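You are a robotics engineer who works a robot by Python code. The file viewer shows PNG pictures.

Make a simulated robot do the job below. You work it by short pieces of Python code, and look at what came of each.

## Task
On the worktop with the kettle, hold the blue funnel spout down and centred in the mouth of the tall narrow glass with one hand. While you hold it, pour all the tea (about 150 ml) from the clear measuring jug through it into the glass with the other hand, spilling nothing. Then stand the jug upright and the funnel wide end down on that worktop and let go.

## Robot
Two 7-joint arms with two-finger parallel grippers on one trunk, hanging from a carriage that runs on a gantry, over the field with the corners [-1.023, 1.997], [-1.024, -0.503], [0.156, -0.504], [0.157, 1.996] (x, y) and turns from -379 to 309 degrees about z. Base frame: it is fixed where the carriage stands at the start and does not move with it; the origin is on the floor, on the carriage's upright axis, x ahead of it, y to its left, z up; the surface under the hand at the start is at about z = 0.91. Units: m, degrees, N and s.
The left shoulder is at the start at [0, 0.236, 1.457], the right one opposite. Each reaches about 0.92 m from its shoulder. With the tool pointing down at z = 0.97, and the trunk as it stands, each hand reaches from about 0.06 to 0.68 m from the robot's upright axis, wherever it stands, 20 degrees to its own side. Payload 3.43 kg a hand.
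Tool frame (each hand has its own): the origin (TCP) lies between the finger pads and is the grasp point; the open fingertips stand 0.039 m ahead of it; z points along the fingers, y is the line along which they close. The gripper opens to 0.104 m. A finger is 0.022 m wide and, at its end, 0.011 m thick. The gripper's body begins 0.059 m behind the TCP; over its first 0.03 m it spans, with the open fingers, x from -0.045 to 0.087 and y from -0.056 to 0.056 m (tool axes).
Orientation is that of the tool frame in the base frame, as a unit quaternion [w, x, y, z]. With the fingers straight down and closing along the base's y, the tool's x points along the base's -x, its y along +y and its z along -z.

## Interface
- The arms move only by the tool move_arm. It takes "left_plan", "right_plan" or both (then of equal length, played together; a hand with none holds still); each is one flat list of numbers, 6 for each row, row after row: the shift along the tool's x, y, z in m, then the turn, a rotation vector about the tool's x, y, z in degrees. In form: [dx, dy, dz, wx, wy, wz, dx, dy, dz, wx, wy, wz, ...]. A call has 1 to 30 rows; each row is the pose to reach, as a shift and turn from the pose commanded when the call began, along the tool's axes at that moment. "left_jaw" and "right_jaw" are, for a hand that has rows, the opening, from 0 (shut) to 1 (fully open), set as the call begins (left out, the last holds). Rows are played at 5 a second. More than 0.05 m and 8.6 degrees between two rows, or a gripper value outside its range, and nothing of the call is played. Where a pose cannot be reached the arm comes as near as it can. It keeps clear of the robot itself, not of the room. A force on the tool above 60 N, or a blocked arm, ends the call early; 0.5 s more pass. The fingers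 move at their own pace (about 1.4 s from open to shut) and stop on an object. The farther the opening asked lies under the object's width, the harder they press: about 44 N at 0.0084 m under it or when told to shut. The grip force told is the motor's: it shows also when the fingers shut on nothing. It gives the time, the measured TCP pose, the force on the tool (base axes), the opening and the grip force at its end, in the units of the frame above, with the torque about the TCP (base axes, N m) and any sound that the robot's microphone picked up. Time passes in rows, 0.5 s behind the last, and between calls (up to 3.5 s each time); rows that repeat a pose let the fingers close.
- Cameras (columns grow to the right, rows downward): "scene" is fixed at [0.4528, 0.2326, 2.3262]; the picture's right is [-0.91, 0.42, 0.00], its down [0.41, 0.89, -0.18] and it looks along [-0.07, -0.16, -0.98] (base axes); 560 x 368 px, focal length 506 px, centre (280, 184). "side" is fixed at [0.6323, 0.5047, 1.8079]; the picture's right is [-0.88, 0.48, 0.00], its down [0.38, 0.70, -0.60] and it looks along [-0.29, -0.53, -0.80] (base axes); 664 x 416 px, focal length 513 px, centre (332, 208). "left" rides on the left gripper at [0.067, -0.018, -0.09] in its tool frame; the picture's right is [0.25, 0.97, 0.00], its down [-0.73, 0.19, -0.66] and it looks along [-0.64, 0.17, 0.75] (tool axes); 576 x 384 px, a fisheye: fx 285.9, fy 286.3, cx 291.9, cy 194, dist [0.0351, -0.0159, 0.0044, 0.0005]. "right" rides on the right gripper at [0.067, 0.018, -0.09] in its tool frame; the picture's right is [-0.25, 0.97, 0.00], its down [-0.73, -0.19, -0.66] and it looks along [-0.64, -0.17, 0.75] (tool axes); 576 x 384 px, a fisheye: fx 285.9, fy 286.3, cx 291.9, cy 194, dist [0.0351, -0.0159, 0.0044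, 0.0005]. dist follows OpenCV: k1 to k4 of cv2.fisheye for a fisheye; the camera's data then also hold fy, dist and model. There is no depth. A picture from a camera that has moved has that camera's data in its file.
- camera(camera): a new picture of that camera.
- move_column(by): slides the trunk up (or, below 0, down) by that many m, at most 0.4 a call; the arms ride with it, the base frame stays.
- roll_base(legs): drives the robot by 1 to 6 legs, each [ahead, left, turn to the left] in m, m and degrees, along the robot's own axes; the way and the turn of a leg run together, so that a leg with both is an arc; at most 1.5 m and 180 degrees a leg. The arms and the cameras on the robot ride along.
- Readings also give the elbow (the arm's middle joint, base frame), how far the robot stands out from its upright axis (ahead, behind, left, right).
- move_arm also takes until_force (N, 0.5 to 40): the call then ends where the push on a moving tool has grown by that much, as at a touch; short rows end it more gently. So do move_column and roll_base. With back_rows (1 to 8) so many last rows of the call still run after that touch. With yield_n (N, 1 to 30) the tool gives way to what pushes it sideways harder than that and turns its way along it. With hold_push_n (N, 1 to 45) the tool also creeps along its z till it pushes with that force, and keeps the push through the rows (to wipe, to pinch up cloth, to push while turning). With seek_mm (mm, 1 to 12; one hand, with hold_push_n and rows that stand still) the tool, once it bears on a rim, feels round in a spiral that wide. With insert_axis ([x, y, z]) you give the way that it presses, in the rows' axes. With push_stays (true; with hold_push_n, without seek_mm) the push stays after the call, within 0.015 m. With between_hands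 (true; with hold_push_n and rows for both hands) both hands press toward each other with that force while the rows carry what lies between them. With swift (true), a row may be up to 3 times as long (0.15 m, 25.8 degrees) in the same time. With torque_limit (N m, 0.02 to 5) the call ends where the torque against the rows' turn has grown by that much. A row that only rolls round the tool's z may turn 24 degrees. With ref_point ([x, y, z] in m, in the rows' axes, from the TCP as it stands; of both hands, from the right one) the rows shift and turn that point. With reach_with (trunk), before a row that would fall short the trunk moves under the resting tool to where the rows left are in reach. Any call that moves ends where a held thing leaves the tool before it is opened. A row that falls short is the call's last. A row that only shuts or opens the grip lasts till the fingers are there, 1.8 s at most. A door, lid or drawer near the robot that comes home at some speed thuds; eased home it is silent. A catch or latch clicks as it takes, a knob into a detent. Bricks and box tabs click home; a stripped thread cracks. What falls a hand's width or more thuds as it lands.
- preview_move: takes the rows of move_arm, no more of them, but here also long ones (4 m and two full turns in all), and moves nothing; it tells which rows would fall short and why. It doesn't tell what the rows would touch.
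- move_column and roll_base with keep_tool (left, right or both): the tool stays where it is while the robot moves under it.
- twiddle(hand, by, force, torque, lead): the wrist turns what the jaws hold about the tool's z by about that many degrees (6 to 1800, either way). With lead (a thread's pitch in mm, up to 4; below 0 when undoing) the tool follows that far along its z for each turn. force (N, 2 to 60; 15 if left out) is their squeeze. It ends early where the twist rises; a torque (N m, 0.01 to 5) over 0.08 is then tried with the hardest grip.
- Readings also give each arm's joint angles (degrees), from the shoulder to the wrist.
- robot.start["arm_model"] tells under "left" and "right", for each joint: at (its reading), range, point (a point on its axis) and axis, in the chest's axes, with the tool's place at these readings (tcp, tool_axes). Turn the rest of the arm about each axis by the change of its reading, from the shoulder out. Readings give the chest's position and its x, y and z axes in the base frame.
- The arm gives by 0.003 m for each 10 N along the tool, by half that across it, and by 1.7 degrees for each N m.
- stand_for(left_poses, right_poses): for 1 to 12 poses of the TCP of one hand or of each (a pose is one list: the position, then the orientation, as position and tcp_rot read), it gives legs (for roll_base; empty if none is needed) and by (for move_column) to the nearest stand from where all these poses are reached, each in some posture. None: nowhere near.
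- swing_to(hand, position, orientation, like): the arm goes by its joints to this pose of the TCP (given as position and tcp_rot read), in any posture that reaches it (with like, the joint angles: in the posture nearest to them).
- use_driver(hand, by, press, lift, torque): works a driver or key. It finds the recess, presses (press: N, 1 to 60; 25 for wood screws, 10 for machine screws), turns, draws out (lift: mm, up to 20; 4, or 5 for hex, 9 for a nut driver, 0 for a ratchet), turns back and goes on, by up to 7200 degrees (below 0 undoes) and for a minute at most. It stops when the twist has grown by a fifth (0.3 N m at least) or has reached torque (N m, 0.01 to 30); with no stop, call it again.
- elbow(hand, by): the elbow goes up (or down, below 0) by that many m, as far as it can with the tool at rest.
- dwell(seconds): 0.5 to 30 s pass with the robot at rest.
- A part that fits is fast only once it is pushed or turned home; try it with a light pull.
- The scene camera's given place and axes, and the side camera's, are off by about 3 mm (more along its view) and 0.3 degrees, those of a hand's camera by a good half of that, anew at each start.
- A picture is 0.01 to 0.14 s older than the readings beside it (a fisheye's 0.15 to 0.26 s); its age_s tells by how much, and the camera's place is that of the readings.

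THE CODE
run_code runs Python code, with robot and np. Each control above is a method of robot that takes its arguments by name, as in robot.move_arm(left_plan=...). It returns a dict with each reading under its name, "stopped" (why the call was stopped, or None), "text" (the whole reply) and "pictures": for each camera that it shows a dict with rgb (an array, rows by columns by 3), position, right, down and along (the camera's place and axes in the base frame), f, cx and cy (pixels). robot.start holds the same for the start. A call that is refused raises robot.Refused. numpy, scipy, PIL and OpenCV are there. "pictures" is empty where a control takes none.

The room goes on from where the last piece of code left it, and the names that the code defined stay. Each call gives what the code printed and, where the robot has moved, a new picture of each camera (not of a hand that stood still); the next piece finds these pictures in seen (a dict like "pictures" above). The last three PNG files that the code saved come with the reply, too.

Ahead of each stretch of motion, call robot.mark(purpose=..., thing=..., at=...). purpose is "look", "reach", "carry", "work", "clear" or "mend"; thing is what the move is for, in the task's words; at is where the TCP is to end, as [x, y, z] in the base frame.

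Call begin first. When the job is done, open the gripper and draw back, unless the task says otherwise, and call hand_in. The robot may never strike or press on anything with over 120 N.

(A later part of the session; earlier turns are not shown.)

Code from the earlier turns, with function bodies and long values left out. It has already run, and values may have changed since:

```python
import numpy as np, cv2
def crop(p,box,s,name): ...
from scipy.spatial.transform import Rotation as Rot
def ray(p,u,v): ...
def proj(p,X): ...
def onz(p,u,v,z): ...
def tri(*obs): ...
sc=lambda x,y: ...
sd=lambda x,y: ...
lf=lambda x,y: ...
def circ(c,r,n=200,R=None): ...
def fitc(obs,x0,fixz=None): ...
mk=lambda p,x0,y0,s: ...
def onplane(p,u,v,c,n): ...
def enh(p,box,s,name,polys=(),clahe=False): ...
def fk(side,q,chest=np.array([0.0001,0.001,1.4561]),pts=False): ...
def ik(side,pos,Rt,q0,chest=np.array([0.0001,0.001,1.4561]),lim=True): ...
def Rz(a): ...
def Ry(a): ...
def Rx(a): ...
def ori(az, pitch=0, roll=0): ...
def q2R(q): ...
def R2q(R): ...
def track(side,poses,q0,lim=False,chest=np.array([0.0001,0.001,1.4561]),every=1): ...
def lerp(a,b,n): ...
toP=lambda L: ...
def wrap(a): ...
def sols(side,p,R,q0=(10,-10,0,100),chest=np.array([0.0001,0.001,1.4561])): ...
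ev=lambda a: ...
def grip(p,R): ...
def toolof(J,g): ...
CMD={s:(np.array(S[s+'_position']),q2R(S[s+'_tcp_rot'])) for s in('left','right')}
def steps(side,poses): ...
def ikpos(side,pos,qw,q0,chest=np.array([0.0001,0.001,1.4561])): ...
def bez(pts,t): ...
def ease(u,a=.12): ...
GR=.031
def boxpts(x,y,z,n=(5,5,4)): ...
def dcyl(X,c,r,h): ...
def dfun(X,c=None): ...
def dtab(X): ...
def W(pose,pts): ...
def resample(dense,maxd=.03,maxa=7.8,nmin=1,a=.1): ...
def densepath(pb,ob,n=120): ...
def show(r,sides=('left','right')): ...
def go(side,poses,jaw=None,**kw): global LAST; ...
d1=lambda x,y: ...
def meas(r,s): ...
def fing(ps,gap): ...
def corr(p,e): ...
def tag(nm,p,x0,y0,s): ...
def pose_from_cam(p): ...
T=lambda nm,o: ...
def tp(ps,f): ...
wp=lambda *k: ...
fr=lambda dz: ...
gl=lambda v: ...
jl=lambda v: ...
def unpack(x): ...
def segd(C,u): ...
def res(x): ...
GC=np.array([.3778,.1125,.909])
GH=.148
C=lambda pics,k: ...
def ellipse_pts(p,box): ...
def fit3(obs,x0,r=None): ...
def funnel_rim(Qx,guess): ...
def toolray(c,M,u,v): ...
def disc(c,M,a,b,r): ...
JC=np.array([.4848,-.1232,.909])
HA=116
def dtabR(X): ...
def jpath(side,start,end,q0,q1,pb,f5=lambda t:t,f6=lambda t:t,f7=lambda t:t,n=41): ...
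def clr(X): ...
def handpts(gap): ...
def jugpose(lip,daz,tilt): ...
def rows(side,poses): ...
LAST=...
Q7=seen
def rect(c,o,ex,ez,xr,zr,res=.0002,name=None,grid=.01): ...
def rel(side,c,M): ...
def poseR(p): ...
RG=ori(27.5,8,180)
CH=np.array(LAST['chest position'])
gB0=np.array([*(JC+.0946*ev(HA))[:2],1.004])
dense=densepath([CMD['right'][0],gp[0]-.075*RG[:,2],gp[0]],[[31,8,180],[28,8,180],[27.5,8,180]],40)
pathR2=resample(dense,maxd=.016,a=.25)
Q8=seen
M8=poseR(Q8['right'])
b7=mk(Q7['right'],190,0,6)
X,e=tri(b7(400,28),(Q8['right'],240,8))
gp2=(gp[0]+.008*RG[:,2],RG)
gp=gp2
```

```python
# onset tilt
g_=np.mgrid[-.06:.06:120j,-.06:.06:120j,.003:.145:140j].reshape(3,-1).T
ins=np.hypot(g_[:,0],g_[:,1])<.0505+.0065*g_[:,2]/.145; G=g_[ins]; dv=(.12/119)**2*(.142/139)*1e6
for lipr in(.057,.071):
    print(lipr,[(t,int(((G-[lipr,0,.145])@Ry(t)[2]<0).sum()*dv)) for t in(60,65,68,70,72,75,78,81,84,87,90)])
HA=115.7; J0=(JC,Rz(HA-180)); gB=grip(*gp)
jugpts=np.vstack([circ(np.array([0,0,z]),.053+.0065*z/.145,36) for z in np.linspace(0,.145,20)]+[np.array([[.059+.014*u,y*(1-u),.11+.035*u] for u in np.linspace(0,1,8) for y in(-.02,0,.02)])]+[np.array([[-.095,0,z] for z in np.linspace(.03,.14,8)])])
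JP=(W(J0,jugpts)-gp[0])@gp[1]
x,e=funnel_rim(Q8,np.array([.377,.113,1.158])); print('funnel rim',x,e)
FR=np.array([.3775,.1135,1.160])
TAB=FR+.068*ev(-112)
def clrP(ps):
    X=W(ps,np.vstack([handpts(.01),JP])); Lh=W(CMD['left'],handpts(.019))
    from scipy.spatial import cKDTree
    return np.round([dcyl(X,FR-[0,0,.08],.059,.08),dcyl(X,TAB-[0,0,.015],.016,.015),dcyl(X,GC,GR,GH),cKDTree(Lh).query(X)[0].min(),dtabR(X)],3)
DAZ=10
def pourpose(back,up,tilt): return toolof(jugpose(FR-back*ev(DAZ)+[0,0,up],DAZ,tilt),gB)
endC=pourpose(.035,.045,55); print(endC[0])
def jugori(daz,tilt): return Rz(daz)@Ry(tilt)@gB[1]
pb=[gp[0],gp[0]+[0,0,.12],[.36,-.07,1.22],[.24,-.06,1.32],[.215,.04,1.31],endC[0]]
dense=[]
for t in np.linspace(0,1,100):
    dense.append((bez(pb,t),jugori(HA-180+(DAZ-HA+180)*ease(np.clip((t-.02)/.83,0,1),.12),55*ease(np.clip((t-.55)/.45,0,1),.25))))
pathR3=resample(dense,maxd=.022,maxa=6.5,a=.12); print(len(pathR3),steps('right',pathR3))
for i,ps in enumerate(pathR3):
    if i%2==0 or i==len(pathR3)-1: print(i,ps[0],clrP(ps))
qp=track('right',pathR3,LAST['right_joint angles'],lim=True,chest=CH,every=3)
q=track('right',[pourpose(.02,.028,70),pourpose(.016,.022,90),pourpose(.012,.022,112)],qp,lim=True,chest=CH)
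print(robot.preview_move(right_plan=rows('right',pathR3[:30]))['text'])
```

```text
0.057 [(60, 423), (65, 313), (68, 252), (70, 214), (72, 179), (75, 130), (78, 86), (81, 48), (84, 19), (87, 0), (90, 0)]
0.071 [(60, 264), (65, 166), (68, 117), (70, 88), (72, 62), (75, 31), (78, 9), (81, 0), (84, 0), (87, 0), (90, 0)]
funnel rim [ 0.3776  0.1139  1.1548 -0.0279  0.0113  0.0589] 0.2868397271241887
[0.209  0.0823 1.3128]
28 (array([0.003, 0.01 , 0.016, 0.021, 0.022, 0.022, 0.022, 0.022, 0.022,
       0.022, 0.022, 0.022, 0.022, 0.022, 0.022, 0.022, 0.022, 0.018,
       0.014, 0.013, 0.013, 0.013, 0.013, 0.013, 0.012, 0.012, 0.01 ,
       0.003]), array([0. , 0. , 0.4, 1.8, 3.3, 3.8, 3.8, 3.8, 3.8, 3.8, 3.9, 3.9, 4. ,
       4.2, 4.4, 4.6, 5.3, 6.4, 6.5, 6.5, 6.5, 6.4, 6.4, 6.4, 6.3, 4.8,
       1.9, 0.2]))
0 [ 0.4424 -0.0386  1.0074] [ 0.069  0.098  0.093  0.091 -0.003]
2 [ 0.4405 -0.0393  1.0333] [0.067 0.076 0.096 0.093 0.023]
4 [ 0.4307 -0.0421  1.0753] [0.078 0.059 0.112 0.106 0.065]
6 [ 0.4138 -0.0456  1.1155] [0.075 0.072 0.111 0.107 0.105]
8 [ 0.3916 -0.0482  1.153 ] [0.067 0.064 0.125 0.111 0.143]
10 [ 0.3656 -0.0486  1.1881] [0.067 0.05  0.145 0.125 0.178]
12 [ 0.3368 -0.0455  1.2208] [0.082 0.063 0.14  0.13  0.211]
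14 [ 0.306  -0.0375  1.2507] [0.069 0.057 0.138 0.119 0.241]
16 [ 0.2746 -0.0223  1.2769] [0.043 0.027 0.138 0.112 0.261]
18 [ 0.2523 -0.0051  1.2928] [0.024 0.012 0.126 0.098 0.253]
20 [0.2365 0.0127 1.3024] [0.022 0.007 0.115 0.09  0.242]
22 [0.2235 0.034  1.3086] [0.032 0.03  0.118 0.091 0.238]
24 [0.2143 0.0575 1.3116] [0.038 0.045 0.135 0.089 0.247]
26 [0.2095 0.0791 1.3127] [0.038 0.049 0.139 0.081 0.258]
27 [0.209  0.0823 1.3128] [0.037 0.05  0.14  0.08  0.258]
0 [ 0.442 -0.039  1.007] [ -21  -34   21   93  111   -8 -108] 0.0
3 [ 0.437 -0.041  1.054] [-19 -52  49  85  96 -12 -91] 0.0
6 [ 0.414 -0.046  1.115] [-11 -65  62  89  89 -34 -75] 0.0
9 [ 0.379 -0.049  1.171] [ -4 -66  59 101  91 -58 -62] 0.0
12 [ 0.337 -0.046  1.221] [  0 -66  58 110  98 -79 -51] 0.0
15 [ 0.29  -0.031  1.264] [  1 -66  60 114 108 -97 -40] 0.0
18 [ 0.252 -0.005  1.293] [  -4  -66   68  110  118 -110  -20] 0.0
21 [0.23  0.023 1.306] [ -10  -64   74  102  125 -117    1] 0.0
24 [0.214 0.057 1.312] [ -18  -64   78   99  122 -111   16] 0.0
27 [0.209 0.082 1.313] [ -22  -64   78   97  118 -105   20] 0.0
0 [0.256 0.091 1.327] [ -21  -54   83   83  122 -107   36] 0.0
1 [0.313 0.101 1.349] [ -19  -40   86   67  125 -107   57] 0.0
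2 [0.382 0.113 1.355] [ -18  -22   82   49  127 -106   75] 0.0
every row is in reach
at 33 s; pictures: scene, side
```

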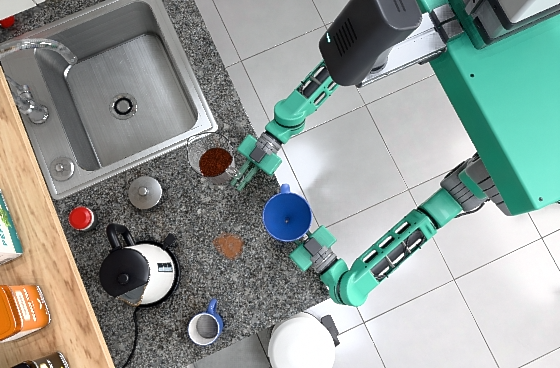

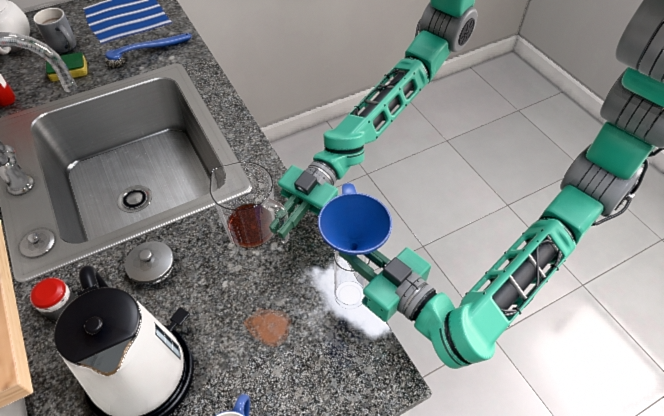

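```python
FR=np.array([.3777,.1137,1.159]); TAB=FR+.068*ev(-112)
endC=pourpose(.036,.05,52); print(endC[0])
pb=[gp[0],gp[0]+[0,0,.13],[.39,-.07,1.25],[.22,-.09,1.38],[.18,.03,1.33],endC[0]]
dense=[]
for t in np.linspace(0,1,100):
    dense.append((bez(pb,t),jugori(HA-180+(DAZ-HA+180)*ease(np.clip((t-.02)/.8,0,1),.12),52*ease(np.clip((t-.55)/.45,0,1),.25))))
pathR3=resample(dense,maxd=.022,maxa=6.5,a=.12); print(len(pathR3),steps('right',pathR3))
for i,ps in enumerate(pathR3):
    if i%2==0 or i==len(pathR3)-1: print(i,ps[0],clrP(ps),np.round(ps[0]-.2145*ps[1][:,2],3))
qp=track('right',pathR3,LAST['right_joint angles'],lim=True,chest=CH,every=3)
print(robot.preview_move(right_plan=rows('right',pathR3[:30]))['text'])
print(robot.preview_move(right_plan=rows('right',pathR3[1::2]+[endC,pourpose(.022,.03,66),pourpose(.018,.025,78),pourpose(.016,.022,90),pourpose(.014,.022,100),pourpose(.012,.022,112)]))['text'])
```

```text
[0.2028 0.0814 1.3096]
30 (array([0.003, 0.009, 0.015, 0.021, 0.022, 0.022, 0.022, 0.022, 0.022,
       0.022, 0.022, 0.022, 0.022, 0.022, 0.022, 0.022, 0.022, 0.022,
       0.022, 0.02 , 0.015, 0.014, 0.014, 0.015, 0.015, 0.015, 0.015,
       0.015, 0.009, 0.003]), array([0. , 0. , 0.3, 1.3, 2.6, 3.5, 3.6, 3.5, 3.5, 3.5, 3.5, 3.5, 3.6,
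       3.6, 3.7, 3.9, 4.1, 4.3, 5. , 6.3, 6.4, 6.4, 6.4, 6.4, 6.4, 6.4,
       6.1, 3.6, 0.9, 0.1]))
0 [ 0.4424 -0.0386  1.0071] [ 0.069  0.097  0.093  0.091 -0.003] [ 0.254 -0.137  1.037]
2 [ 0.4415 -0.0392  1.0312] [0.067 0.077 0.096 0.092 0.021] [ 0.254 -0.138  1.061]
4 [ 0.4357 -0.0417  1.0729] [0.076 0.058 0.108 0.103 0.063] [ 0.255 -0.154  1.103]
6 [ 0.4242 -0.0456  1.1144] [0.081 0.068 0.116 0.111 0.104] [ 0.259 -0.179  1.144]
8 [ 0.4073 -0.0498  1.154 ] [0.074 0.077 0.131 0.118 0.144] [ 0.259 -0.202  1.184]
10 [ 0.3857 -0.0532  1.1914] [0.074 0.065 0.15  0.134 0.181] [ 0.258 -0.223  1.221]
12 [ 0.3601 -0.0549  1.2262] [0.089 0.074 0.159 0.151 0.216] [ 0.254 -0.239  1.256]
14 [ 0.331  -0.0536  1.2582] [0.097 0.088 0.163 0.147 0.248] [ 0.249 -0.25   1.288]
16 [ 0.2989 -0.0479  1.2866] [0.082 0.069 0.169 0.146 0.276] [ 0.245 -0.253  1.316]
18 [ 0.2648 -0.0355  1.3101] [0.072 0.06  0.172 0.145 0.295] [ 0.244 -0.247  1.34 ]
20 [ 0.2375 -0.0183  1.3232] [0.058 0.046 0.16  0.132 0.285] [ 0.252 -0.231  1.351]
22 [0.218  0.0014 1.3282] [0.05  0.038 0.147 0.122 0.27 ] [ 0.263 -0.207  1.353]
24 [0.2033 0.0277 1.3266] [0.06  0.057 0.145 0.111 0.261] [ 0.262 -0.177  1.347]
26 [0.198  0.0567 1.3189] [0.054 0.061 0.15  0.1   0.26 ] [ 0.261 -0.148  1.334]
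28 [0.2018 0.0787 1.3106] [0.042 0.053 0.141 0.083 0.256] [ 0.266 -0.126  1.324]
29 [0.2028 0.0814 1.3096] [0.04  0.053 0.139 0.08  0.255] [ 0.267 -0.123  1.323]
0 [ 0.442 -0.039  1.007] [ -21  -34   21   93  111   -8 -109] 0.0
3 [ 0.439 -0.04   1.052] [-20 -51  48  84  97 -11 -93] 0.0
6 [ 0.424 -0.046  1.114] [-12 -64  64  86  88 -31 -75] 0.0
9 [ 0.397 -0.052  1.173] [ -5 -66  63  97  89 -54 -62] 0.0
12 [ 0.36  -0.055  1.226] [  1 -66  62 107  96 -75 -51] 0.0
15 [ 0.315 -0.051  1.273] [  4 -66  63 113 106 -95 -40] 0.0
18 [ 0.265 -0.036  1.31 ] [   3  -66   65  116  118 -111  -27] 0.0
21 [ 0.227 -0.009  1.326] [  -3  -66   71  111  127 -121   -6] 0.0
24 [0.203 0.028 1.327] [ -12  -66   74  107  126 -118   10] 0.0
27 [0.199 0.071 1.314] [ -21  -64   75  102  119 -107   18] 0.0
29 [0.203 0.081 1.31 ] [ -23  -63   75  100  118 -104   17] 0.0
every row is in reach
every row is in reach
at 33 s; pictures: scene, side
```

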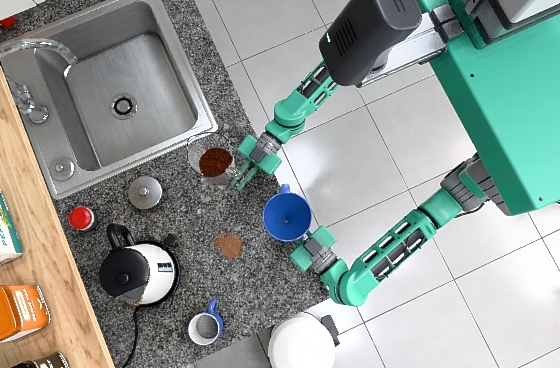

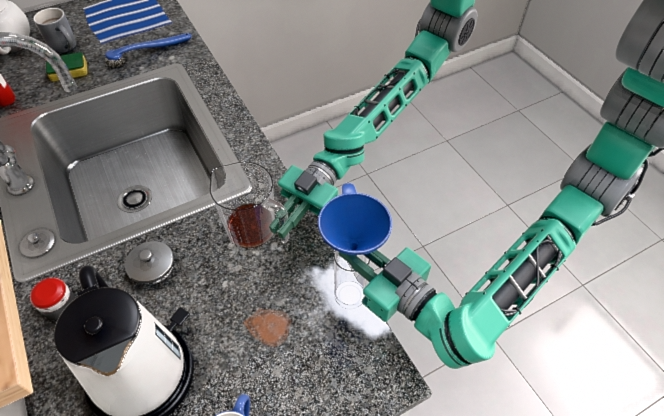

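```python
robot.mark(purpose='carry',thing='clear measuring jug',at=[float(v) for v in endC[0]])
r=go('right',pathR3); show(r,('left',)); print(r['text'])
```

```text
stopped None t 39.9
right [0.2036 0.0813 1.3092] err [ 0.8 -0.1 -0.4] [-0.04  0.13 -0.01] F [0.3, 0.4, -3.8] T [0.01, 0.03, -0.04] gap 0.0103 43.7 [-22.9, -47.9, 56.8, 109.5, 117.5, -105.3, 24.1]
{'chest position': [-0.0007, -0.0, 1.4399]}
stopped None t 39.9
left [0.375  0.1198 1.0758] err [-0.3 -0.8  0.3] [0.33 0.16 0.08] F [-0.6, 0.0, 1.0] T [-0.02, -0.02, -0.02] gap 0.0191 38.7 [16.0, -23.7, 14.9, 97.0, 123.9, -106.9, -57.9]
{'chest position': [-0.0007, -0.0, 1.4399]}
time_s: 39.9
left_position: [0.375, 0.1198, 1.0758]
left_tcp_rot: [0.57, 0.418, 0.571, -0.416]
left_contact_force: [-0.6, 0.0, 1.0]
left_wrist_torque: [-0.02, -0.02, -0.02]
left_finger_gap: 0.0191
left_finger_force: 38.7
left_joint angles: [16.0, -23.7, 14.9, 97.0, 123.9, -106.9, -57.9]
left_elbow: [-0.05, 0.2221, 1.123]
right_position: [0.2036, 0.0813, 1.3092]
right_tcp_rot: [0.121, -0.339, 0.645, 0.674]
right_contact_force: [0.3, 0.4, -3.8]
right_wrist_torque: [0.01, 0.03, -0.04]
right_finger_gap: 0.0103
right_finger_force: 43.7
right_joint angles: [-22.9, -47.9, 56.8, 109.5, 117.5, -105.3, 24.1]
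right_elbow: [-0.0546, -0.2577, 1.1788]
right joints allow a turn about the tool's z of: [150.0, -200.0]
trunk travel left (down, up): [-0.536, 0.104]
robot x, y, heading: [0.0026, -0.0006, -0.0]
stands out: [0.411, 0.199, 0.384, 0.359]
chest position: [-0.0007, -0.0, 1.4399]
chest axes: [[1.0, 0.0, -0.0001], [0.0, 1.0, 0.0], [0.0001, 0.0, 1.0]]
at 40 s; pictures: scene, right, left, side
```

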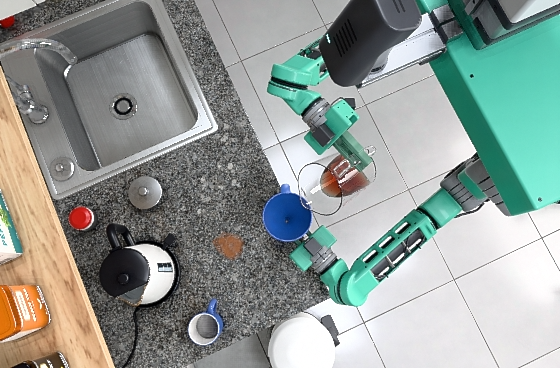

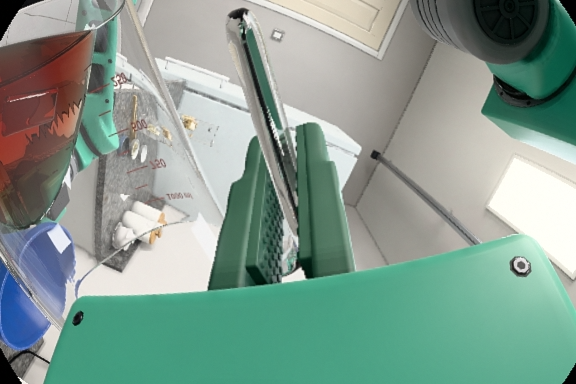

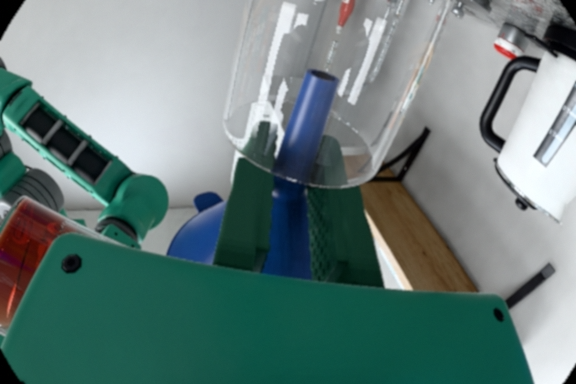

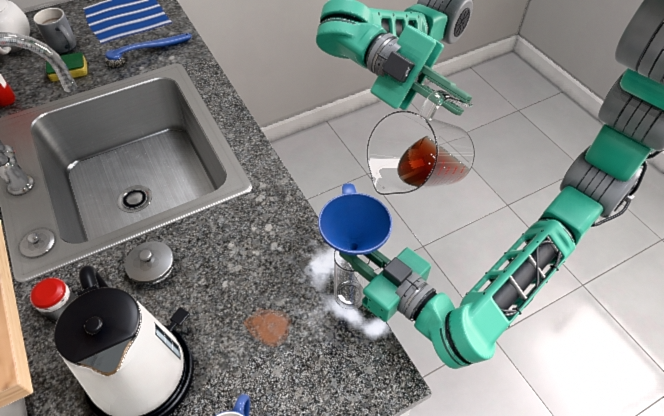

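```python
Q9=seen
Jm=jugpose(FR-.036*ev(DAZ)+[0,0,.05],DAZ,52)
def jugpoly(J):
    return [(W(J,circ(np.array([0,0,.145]),.0585)),(255,0,0)),(W(J,circ(np.zeros(3),.052)),(0,255,0)),(W(J,np.array([[.072,0,.145]])),(255,0,255)),(circ(FR,.058),(255,255,0))]
enh(C(Q9,'scene'),(255,135,385,250),8,'a.png',jugpoly(Jm))
enh(C(Q9,'side'),(310,80,490,260),6,'b.png',jugpoly(Jm))
enh(C(Q9,'right'),(0,100,200,384),4,'c.png',jugpoly(Jm))
```

```text
at 40 s; pictures: a.png, b.png, c.png
```

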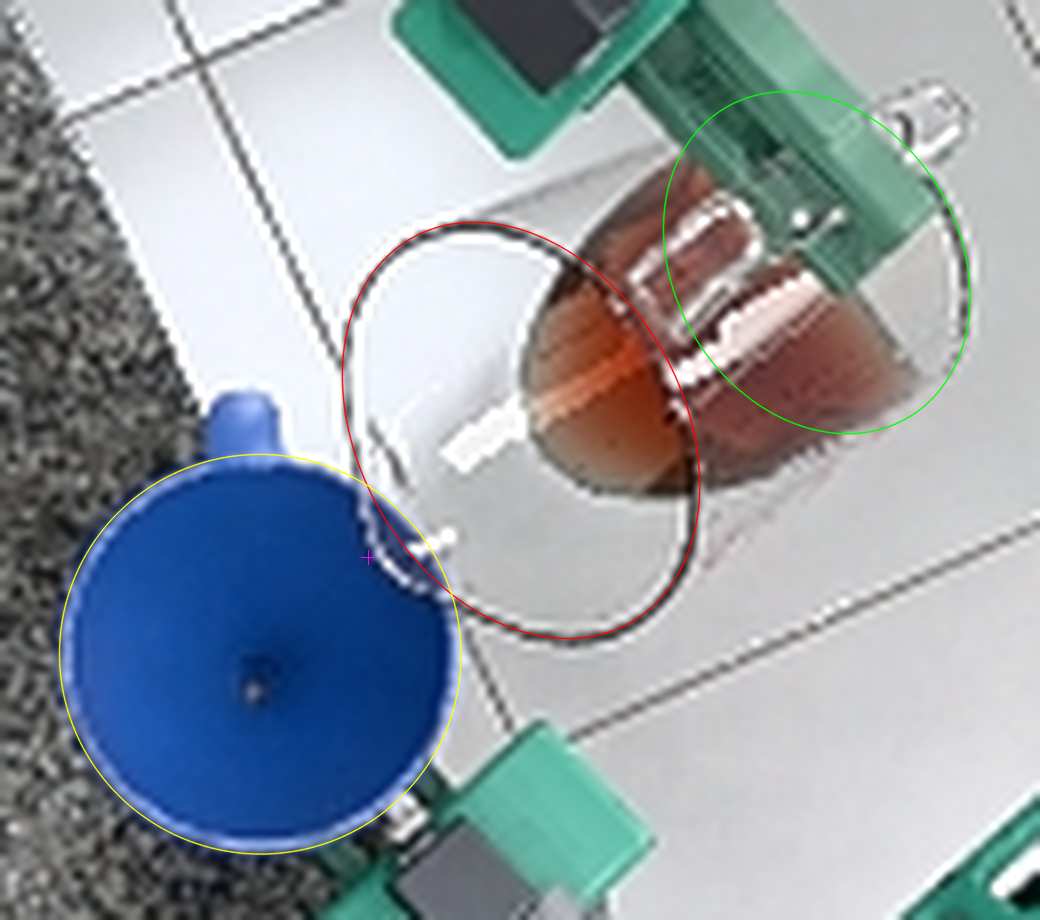

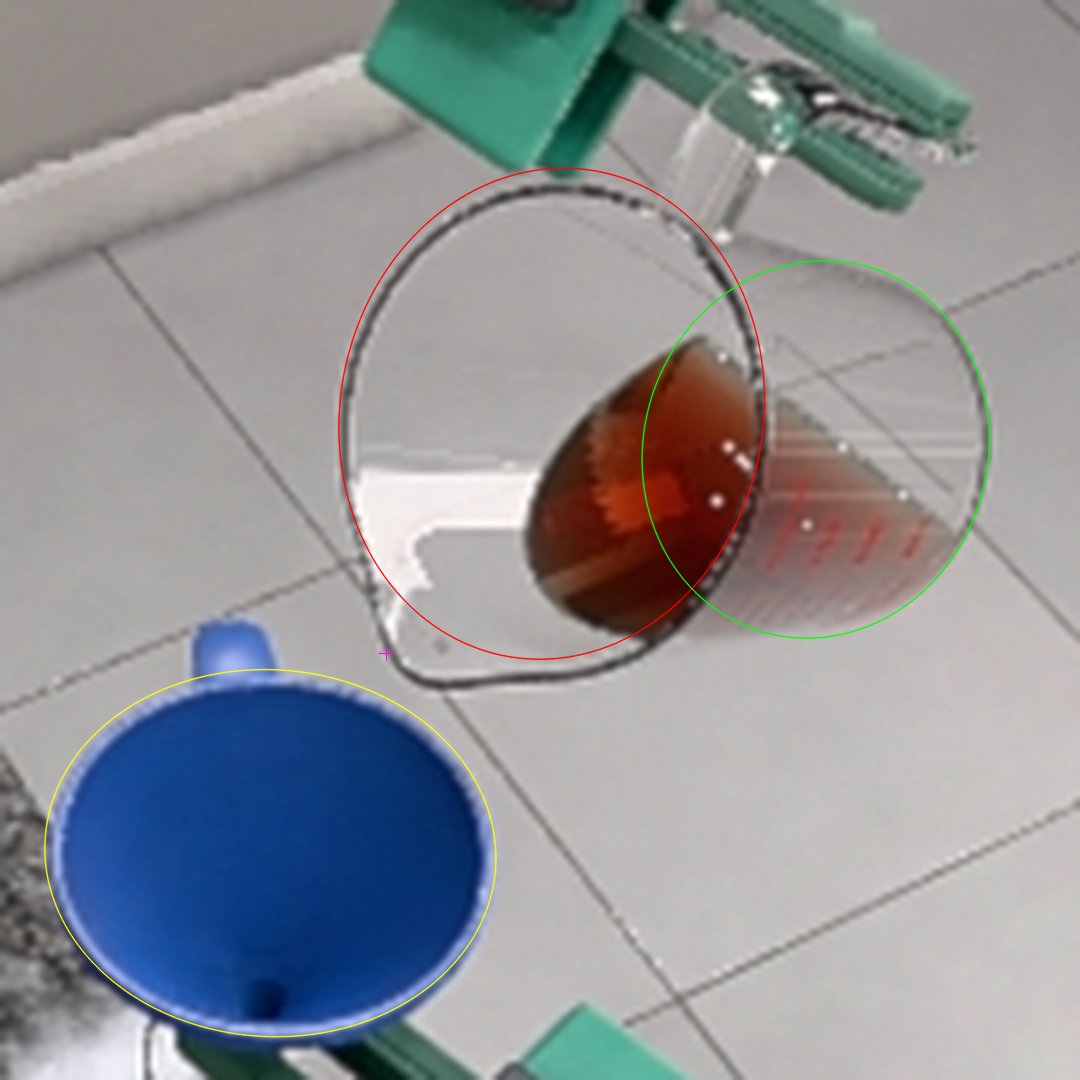

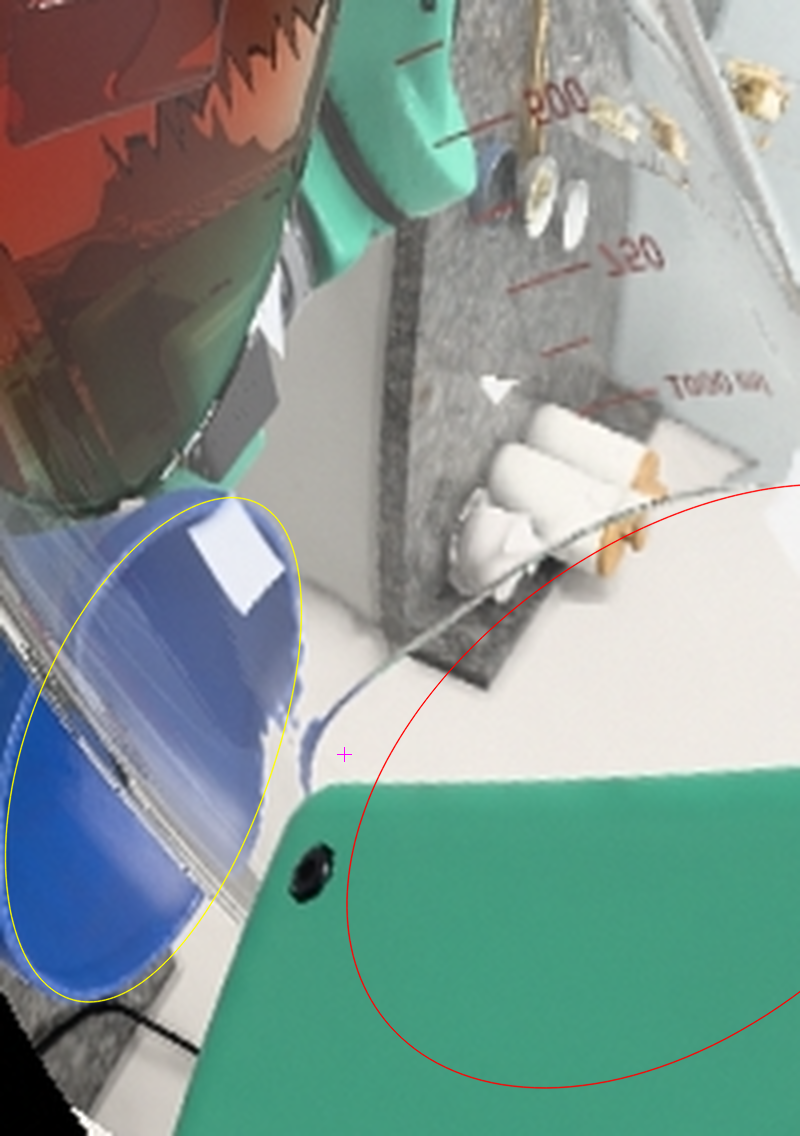

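```python
s9=mk(C(Q9,'scene'),255,135,8); d9=mk(C(Q9,'side'),310,80,6); r9=mk(C(Q9,'right'),0,100,4)
lip,e=tri(s9(385,562),d9(407,674),r9(304,765)); print(lip,e,'model',W(Jm,np.array([[.072,0,.145]])))
lipJ=Jm[1].T@(lip-Jm[0]); print('lip in jug frame',lipJ)
obs=[(s9(0,0)[0],np.array([s9(*q)[1:] for q in[(347,370),(375,275),(470,226),(570,270),(690,540),(650,610),(565,642),(500,628)]])),(d9(0,0)[0],np.array([d9(*q)[1:] for q in[(345,430),(365,315),(450,220),(560,186),(650,210),(730,290),(760,400),(745,540)]]))]
rv=Rot.from_matrix(Jm[1]@Rz(-DAZ)).as_rotvec()
x,e=fit3(obs,[*W(Jm,np.array([[0,0,.145]]))[0],rv[0],rv[1],.058]); n=Rot.from_rotvec([x[3],x[4],0]).as_matrix()[:,2]
print(Jm[1].T@(x[:3]-Jm[0]),x[5],e,'tilt',np.degrees(np.arccos(n[2])),'az',np.degrees(np.arctan2(n[1],n[0])))
def pourpose(back,up,tilt):
    R=Rz(DAZ)@Ry(tilt); return toolof((FR-back*ev(DAZ)+[0,0,up]-R@lipJ,R),gB)
d=lip-FR; b0=-d@ev(DAZ); u0=d[2]; print(b0,u0,d@ev(DAZ+90))
sh=lipJ-[.072,0,.145]
JP=(W(J0,jugpts+sh)-gp[0])@gp[1]
for a in[(b0,u0,52),(.028,.034,58),(.022,.030,64),(.02,.026,70),(.018,.022,80),(.015,.02,90),(.012,.02,100),(.01,.02,110)]: print(a,clrP(pourpose(*a)))
```

```text
[0.3398 0.1075 1.202 ] [0.002854581284629929, 0.0036878707215665715, 0.0065203978105885805] model [[0.3422 0.1074 1.209 ]]
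lip in jug frame [0.076  0.0005 0.1388]
[0.0046 0.0006 0.1411] 0.05895850140768552 0.1798469028550041 tilt 54.24298449048151 az 9.344197541130322
0.038400758563861416 0.042986478003393946 0.0004978628511137815
(np.float64(0.038400758563861416), np.float64(0.042986478003393946), 52) [0.035 0.049 0.135 0.076 0.25 ]
(0.028, 0.034, 58) [0.027 0.041 0.129 0.071 0.252]
(0.022, 0.03, 64) [0.025 0.039 0.13  0.072 0.26 ]
(0.02, 0.026, 70) [0.025 0.038 0.127 0.074 0.266]
(0.018, 0.022, 80) [0.021 0.038 0.123 0.078 0.265]
(0.015, 0.02, 90) [0.019 0.04  0.121 0.082 0.263]
(0.012, 0.02, 100) [0.019 0.043 0.121 0.086 0.263]
(0.01, 0.02, 110) [0.019 0.046 0.121 0.086 0.263]
at 40 s; pictures: none, as the robot has not moved
```

```python
TT=[52,58,63,70,80,90,112]
def pp(t): return pourpose(np.interp(t,TT,[b0,.026,.02,.019,.018,.015,.010]),np.interp(t,TT,[u0,.032,.026,.022,.018,.017,.018]),t)
tl=[52.8,54.6,56.8,58.8,60.4,61.6]+list(np.linspace(62.4,76,24))
path=[pp(t) for t in tl]; print(np.min([clrP(ps) for ps in path[::3]],0),robot.preview_move(right_plan=rows('right',path))['text'])
robot.mark(purpose='work',thing='tea from the clear measuring jug through the funnel',at=[float(v) for v in pp(108)[0]])
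r=go('right',path); show(r,('left',))
```

```text
[0.019 0.035 0.121 0.067 0.25 ] every row is in reach
stopped None t 46.6
right [0.2775 0.0931 1.3338] err [-0.1 -0.9  0.2] [-0.15  0.13 -0.2 ] F [0.2, 0.8, -1.9] T [0.04, 0.03, 0.02] gap 0.0103 43.6 [-20.1, -33.6, 62.6, 90.6, 123.2, -107.5, 49.6]
{'chest position': [-0.0006, -0.0, 1.4399]}
stopped None t 46.6
left [0.3751 0.1198 1.0758] err [-0.2 -0.8  0.3] [-0.01  0.27  0.1 ] F [0.0, -0.7, -0.3] T [-0.01, -0.01, 0.01] gap 0.0191 39.7 [16.0, -23.7, 14.9, 97.0, 123.9, -106.9, -57.9]
{'chest position': [-0.0006, -0.0, 1.4399]}
at 47 s; pictures: scene, right, side
```

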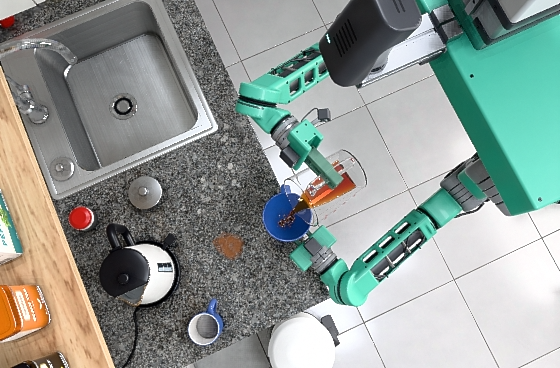

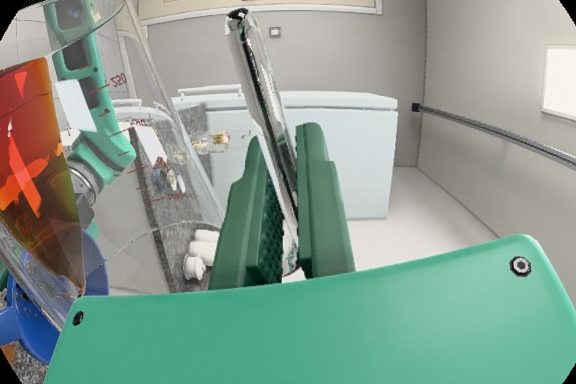

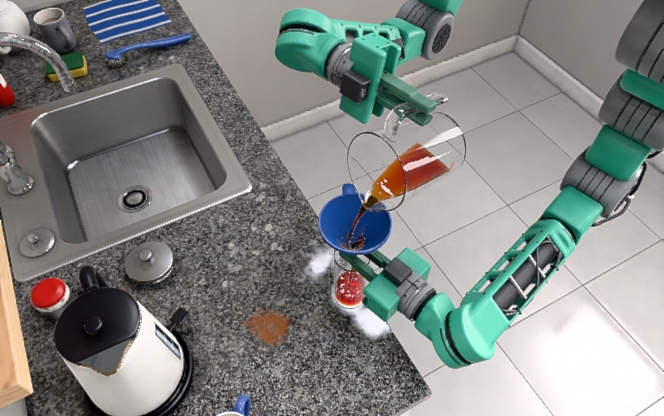

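```python
TT=[52,58,63,70,80,90,112]
def pp(t): return pourpose(np.interp(t,TT,[b0,.026,.02,.019,.019,.017,.012]),np.interp(t,TT,[u0,.032,.026,.022,.018,.017,.018]),t)
tl=list(np.linspace(76.5,87,20))+[87.9,89.2,91,93.2,95.8,98.6,101.4,103.8,105.4,106]
path=[pp(t) for t in tl]
r=go('right',path); show(r,('left',))
```

```text
stopped None t 57.3
right [0.3689 0.1101 1.3518] err [-1.  -0.2 -1. ] [-0.12 -0.15 -0.12] F [-0.8, 0.2, -1.5] T [0.03, -0.07, 0.0] gap 0.0103 43.7 [-18.2, -15.7, 63.5, 68.7, 126.5, -105.5, 75.1]
{'chest position': [-0.0008, -0.0001, 1.4399]}
stopped None t 57.3
left [0.3748 0.1197 1.0757] err [-0.5 -0.9  0.2] [0.23 0.16 0.08] F [0.7, -0.9, -0.6] T [-0.01, -0.01, 0.02] gap 0.0191 38.5 [16.0, -23.7, 14.9, 97.0, 123.9, -106.9, -57.9]
{'chest position': [-0.0008, -0.0001, 1.4399]}
at 57 s; pictures: scene, right, left, side
```

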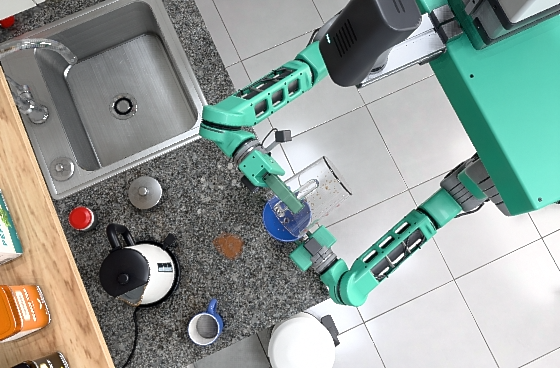

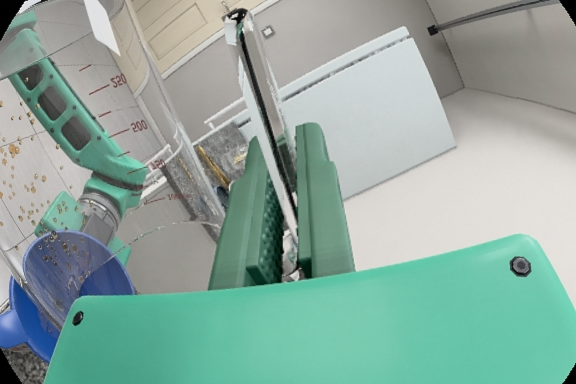

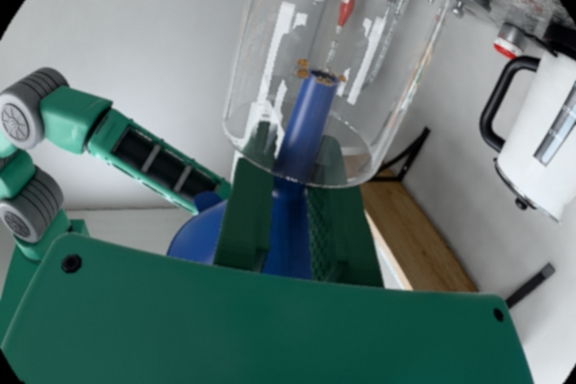

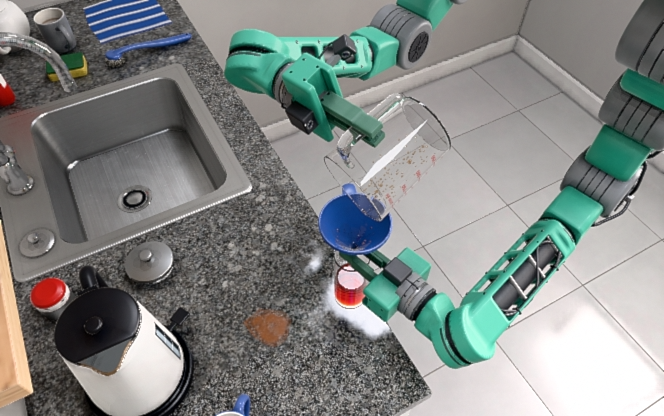

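```python
Q10=seen
r=robot.dwell(seconds=2); LAST=r; show(r)
Q11={k:robot.camera(camera=k)['pictures'][k] for k in('side','right')}
enh(Q10['side'],(300,80,470,330),4,'a.png'); enh(Q11['side'],(300,80,470,330),4,'b.png'); enh(Q11['right'],(0,30,200,384),3,'c.png')
```

```text
stopped None t 59.3
left [0.3751 0.1198 1.0758] err [-0.2 -0.8  0.3] [0.1  0.16 0.08] F [-0.6, -0.5, -0.1] T [-0.01, 0.02, -0.02] gap 0.0191 38.7 [16.0, -23.7, 14.9, 97.0, 123.9, -106.9, -57.9]
right [0.3689 0.1101 1.352 ] err [-1.  -0.2 -0.8] [-0.12 -0.15 -0.12] F [-0.1, -0.1, -1.8] T [0.0, -0.07, -0.01] gap 0.0103 43.8 [-18.2, -15.7, 63.5, 68.7, 126.4, -105.5, 75.1]
{'chest position': [-0.0006, -0.0, 1.4399]}
at 59 s; pictures: scene, left, side, a.png, b.png, c.png
```

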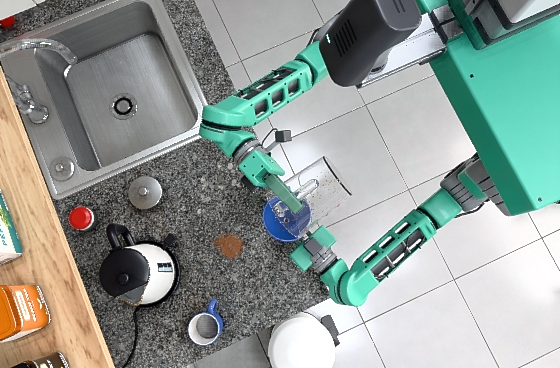

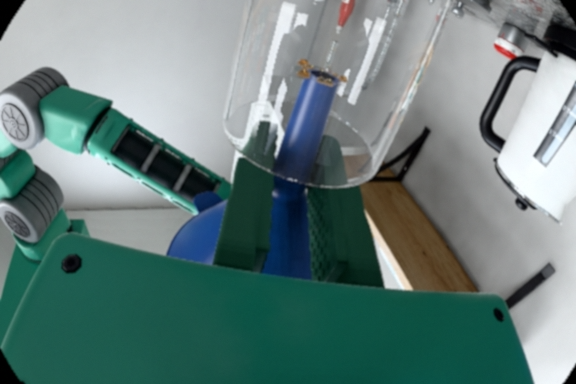

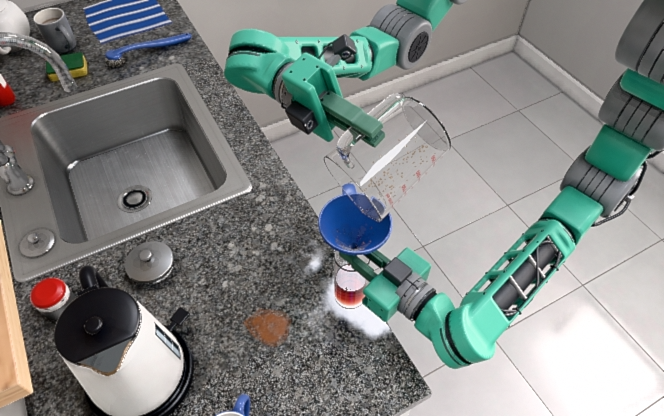

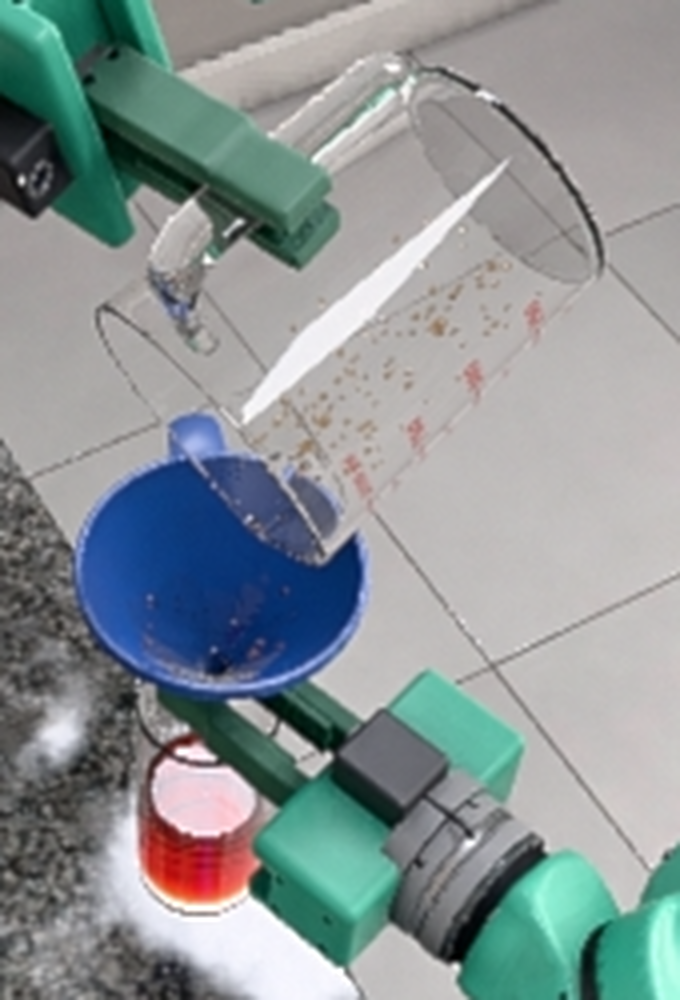

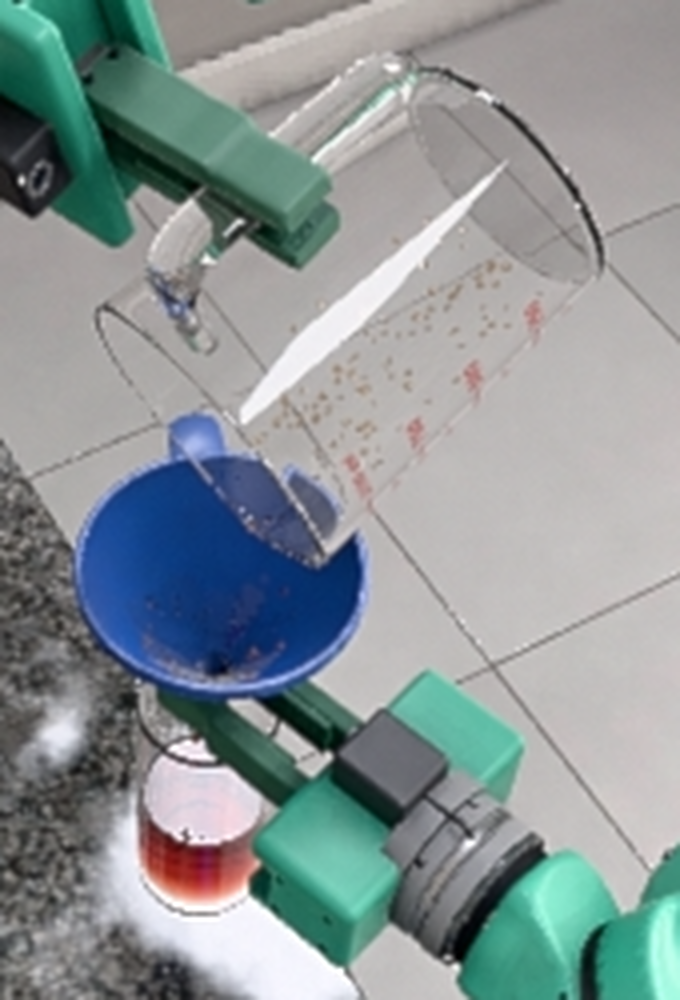

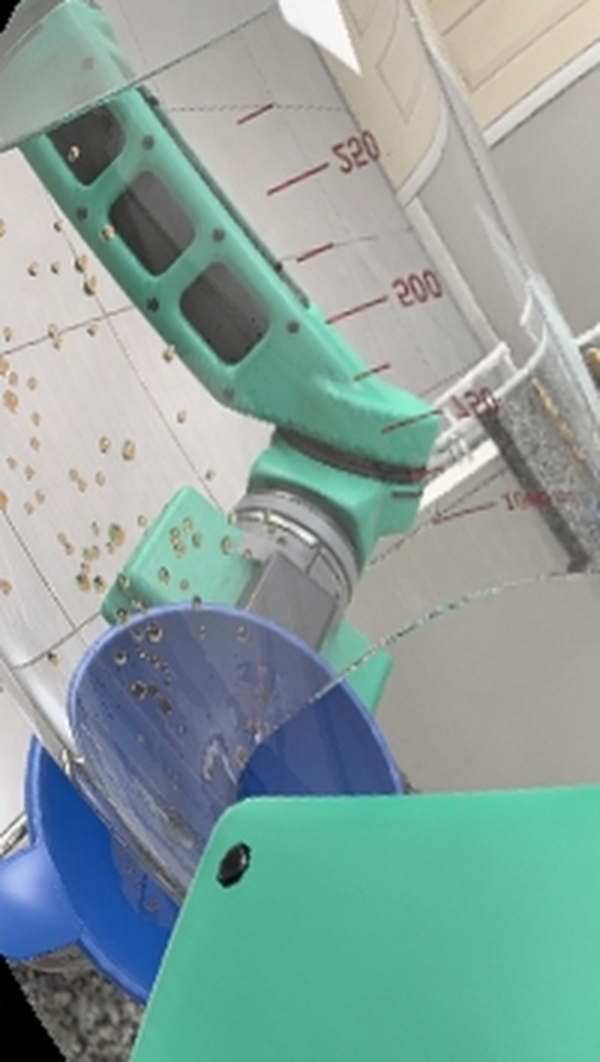

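```python
DZ2=-59
Rset=Rz(DZ2)@Ry(-1.8)@gB[1]
pset=JC+Rz(DZ2)@gB[0]+[0,0,.0]
print(pset,gp[0])
dense=[pourpose(np.interp(t,[52,75,106],[.04,.022,.0134]),np.interp(t,[52,75,106],[.045,.027,.0177]),t) for t in np.linspace(106,52,40)]
pb=[dense[-1][0],[.17,.03,1.31],[.22,-.09,1.38],[.39,-.07,1.25],pset+[0,0,.13],pset+[0,0,.006]]
for t in np.linspace(0,1,100)[1:]:
    tl_=-1.8+53.8*(1-np.clip(t/.45,0,1))**1.5
    dense.append((bez(pb,t),jugori(DAZ+(DZ2-DAZ)*ease(np.clip((t-.15)/.83,0,1),.12),tl_)))
dense[0]=CMD['right']
pathR4=resample(dense,maxd=.034,maxa=8.3,a=.1); print(len(pathR4),steps('right',pathR4))
for i,ps in enumerate(pathR4):
    if i%2==0 or i==len(pathR4)-1: print(i,ps[0],clrP(ps))
q=track('right',pathR4,LAST['right_joint angles'],lim=True,chest=CH,every=4)
print(robot.preview_move(right_plan=rows('right',pathR4[-30:]))['text'])
```

```text
[ 0.4348 -0.0429  1.0041] [ 0.4425 -0.0386  1.0041]
27 (array([0.005, 0.015, 0.025, 0.027, 0.027, 0.028, 0.028, 0.024, 0.015,
       0.017, 0.019, 0.021, 0.022, 0.025, 0.031, 0.034, 0.034, 0.034,
       0.034, 0.034, 0.034, 0.034, 0.034, 0.034, 0.031, 0.019, 0.006]), array([1.5, 4.6, 7.5, 8.3, 8.3, 8.3, 8.3, 8.3, 8.3, 8.3, 8.3, 8.2, 8.2,
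       8.3, 8.2, 6.7, 5.8, 5.4, 5.2, 5.1, 5.1, 5.1, 5.1, 4.8, 2.2, 0.2,
       0. ]))
0 [0.3648 0.1094 1.3533] [0.017 0.043 0.119 0.085 0.261]
2 [0.3251 0.1024 1.3531] [0.021 0.042 0.123 0.084 0.265]
4 [0.2739 0.0934 1.3405] [0.026 0.041 0.128 0.079 0.27 ]
6 [0.2217 0.0842 1.3228] [0.034 0.048 0.139 0.079 0.263]
8 [0.1954 0.0656 1.3128] [0.045 0.056 0.137 0.085 0.246]
10 [0.1976 0.0305 1.3189] [0.045 0.044 0.13  0.097 0.253]
12 [ 0.2197 -0.0061  1.32  ] [0.045 0.034 0.147 0.12  0.275]
14 [ 0.2627 -0.0365  1.3043] [0.068 0.054 0.165 0.139 0.287]
16 [ 0.3162 -0.053   1.267 ] [0.092 0.082 0.163 0.145 0.252]
18 [ 0.3626 -0.0564  1.2181] [0.086 0.07  0.161 0.15  0.203]
20 [ 0.3991 -0.0531  1.1614] [0.073 0.072 0.135 0.12  0.146]
22 [ 0.4236 -0.0474  1.0987] [0.081 0.07  0.112 0.111 0.084]
24 [ 0.434  -0.0433  1.0352] [0.078 0.081 0.107 0.102 0.02 ]
26 [ 0.4348 -0.0429  1.0101] [ 0.079  0.1    0.104  0.101 -0.005]
0 [0.365 0.109 1.353] [ -18  -17   64   70  127 -106   74] 0.0
4 [0.274 0.093 1.341] [ -20  -34   62   92  123 -107   51] 0.0
8 [0.195 0.066 1.313] [ -20  -49   54  115  119 -108   17] 0.0
12 [ 0.22  -0.006  1.32 ] [  -4  -51   49  124  125 -118   -6] 0.0
16 [ 0.316 -0.053  1.267] [  4 -49  40 125 105 -96 -35] 0.0
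20 [ 0.399 -0.053  1.161] [ -4 -44  30 114  85 -57 -55] 0.0
24 [ 0.434 -0.043  1.035] [-17 -34  16 102  86 -19 -80] 0.0
26 [ 0.435 -0.043  1.01 ] [-17 -30  10 101  96 -18 -92] 0.0
every row is in reach
at 59 s; pictures: scene, side
```

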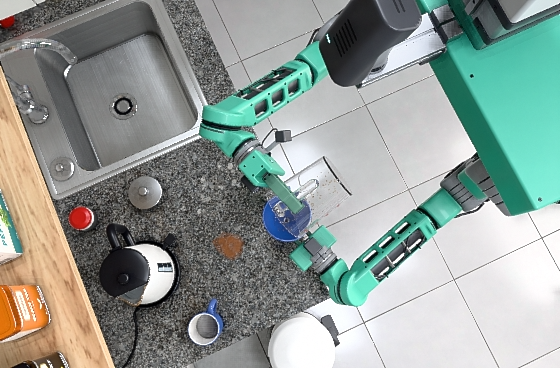

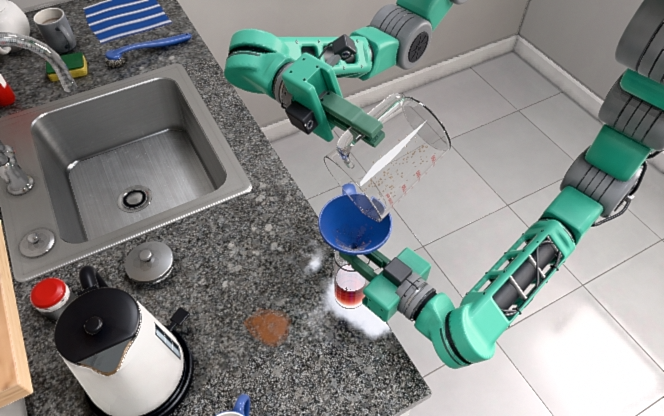

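```python
dense2=[(p+[0,0,.004*np.clip((i-100)/38,0,1)],R) for i,(p,R) in enumerate(dense)]
pathR4=resample(dense2,maxd=.031,maxa=8.3,a=.14); print(len(pathR4)); assert len(pathR4)<=30
robot.mark(purpose='carry',thing='clear measuring jug',at=[float(v) for v in pset])
r=go('right',pathR4)
if r['stopped'] is None:
    r=go('right',[(pset+[0,0,z],Rset) for z in(.007,.004,.002,0,-.002,-.004)],until_force=2.5)
```

```text
30
stopped None t 65.6
right [ 0.4364 -0.0427  1.0142] err [1.6 0.2 0.1] [-0.36  0.09  0.2 ] F [0.4, 0.1, -1.6] T [0.09, 0.08, 0.01] gap 0.0103 43.4 [-16.9, -29.5, 9.6, 101.6, 94.6, -18.3, -89.2]
{'chest position': [-0.0004, 0.001, 1.4405]}
time_s: 67.3
left_position: [0.3751, 0.1198, 1.0758]
left_tcp_rot: [0.571, 0.417, 0.572, -0.415]
left_contact_force: [0.5, -0.2, 0.3]
left_wrist_torque: [-0.02, -0.01, 0.0]
left_finger_gap: 0.0191
left_finger_force: 38.6
left_joint angles: [16.0, -23.6, 14.7, 96.8, 123.9, -106.9, -58.1]
left_elbow: [-0.0479, 0.2237, 1.128]
right_position: [0.4354, -0.0424, 1.0051]
right_tcp_rot: [0.632, -0.224, 0.721, 0.175]
right_contact_force: [-0.3, -0.2, -0.5]
right_wrist_torque: [-0.06, 0.02, 0.01]
right_finger_gap: 0.0103
right_finger_force: 43.4
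right_joint angles: [-16.9, -27.8, 7.4, 100.9, 98.7, -18.2, -93.8]
right_elbow: [-0.0925, -0.265, 1.1359]
right joints allow a turn about the tool's z of: [310.0, -80.0]
trunk travel left (down, up): [-0.535, 0.105]
robot x, y, heading: [0.0026, -0.0006, -0.0]
stands out: [0.463, 0.161, 0.384, 0.328]
chest position: [-0.0003, 0.001, 1.4405]
chest axes: [[1.0, 0.0, 0.0], [0.0, 1.0, 0.0], [0.0, 0.0, 1.0]]
stopped in row 6 (right hand): the force on the tool changed by as much as was asked; the commanded pose now lies on the row's line, as far along as the tool got
stopped stopped in row 6 (right hand): the force on the tool changed by as much as was asked; the commanded pose now lies on the row's line, as far along as the tool got t 67.3
right [ 0.4354 -0.0424  1.0051] err [0. 0. 0.] [0. 0. 0.] F [-0.3, -0.2, -0.5] T [-0.06, 0.02, 0.01] gap 0.0103 43.4 [-16.9, -27.8, 7.4, 100.9, 98.7, -18.2, -93.8]
{'chest position': [-0.0003, 0.001, 1.4405]}
at 67 s; pictures: scene, right, side
```

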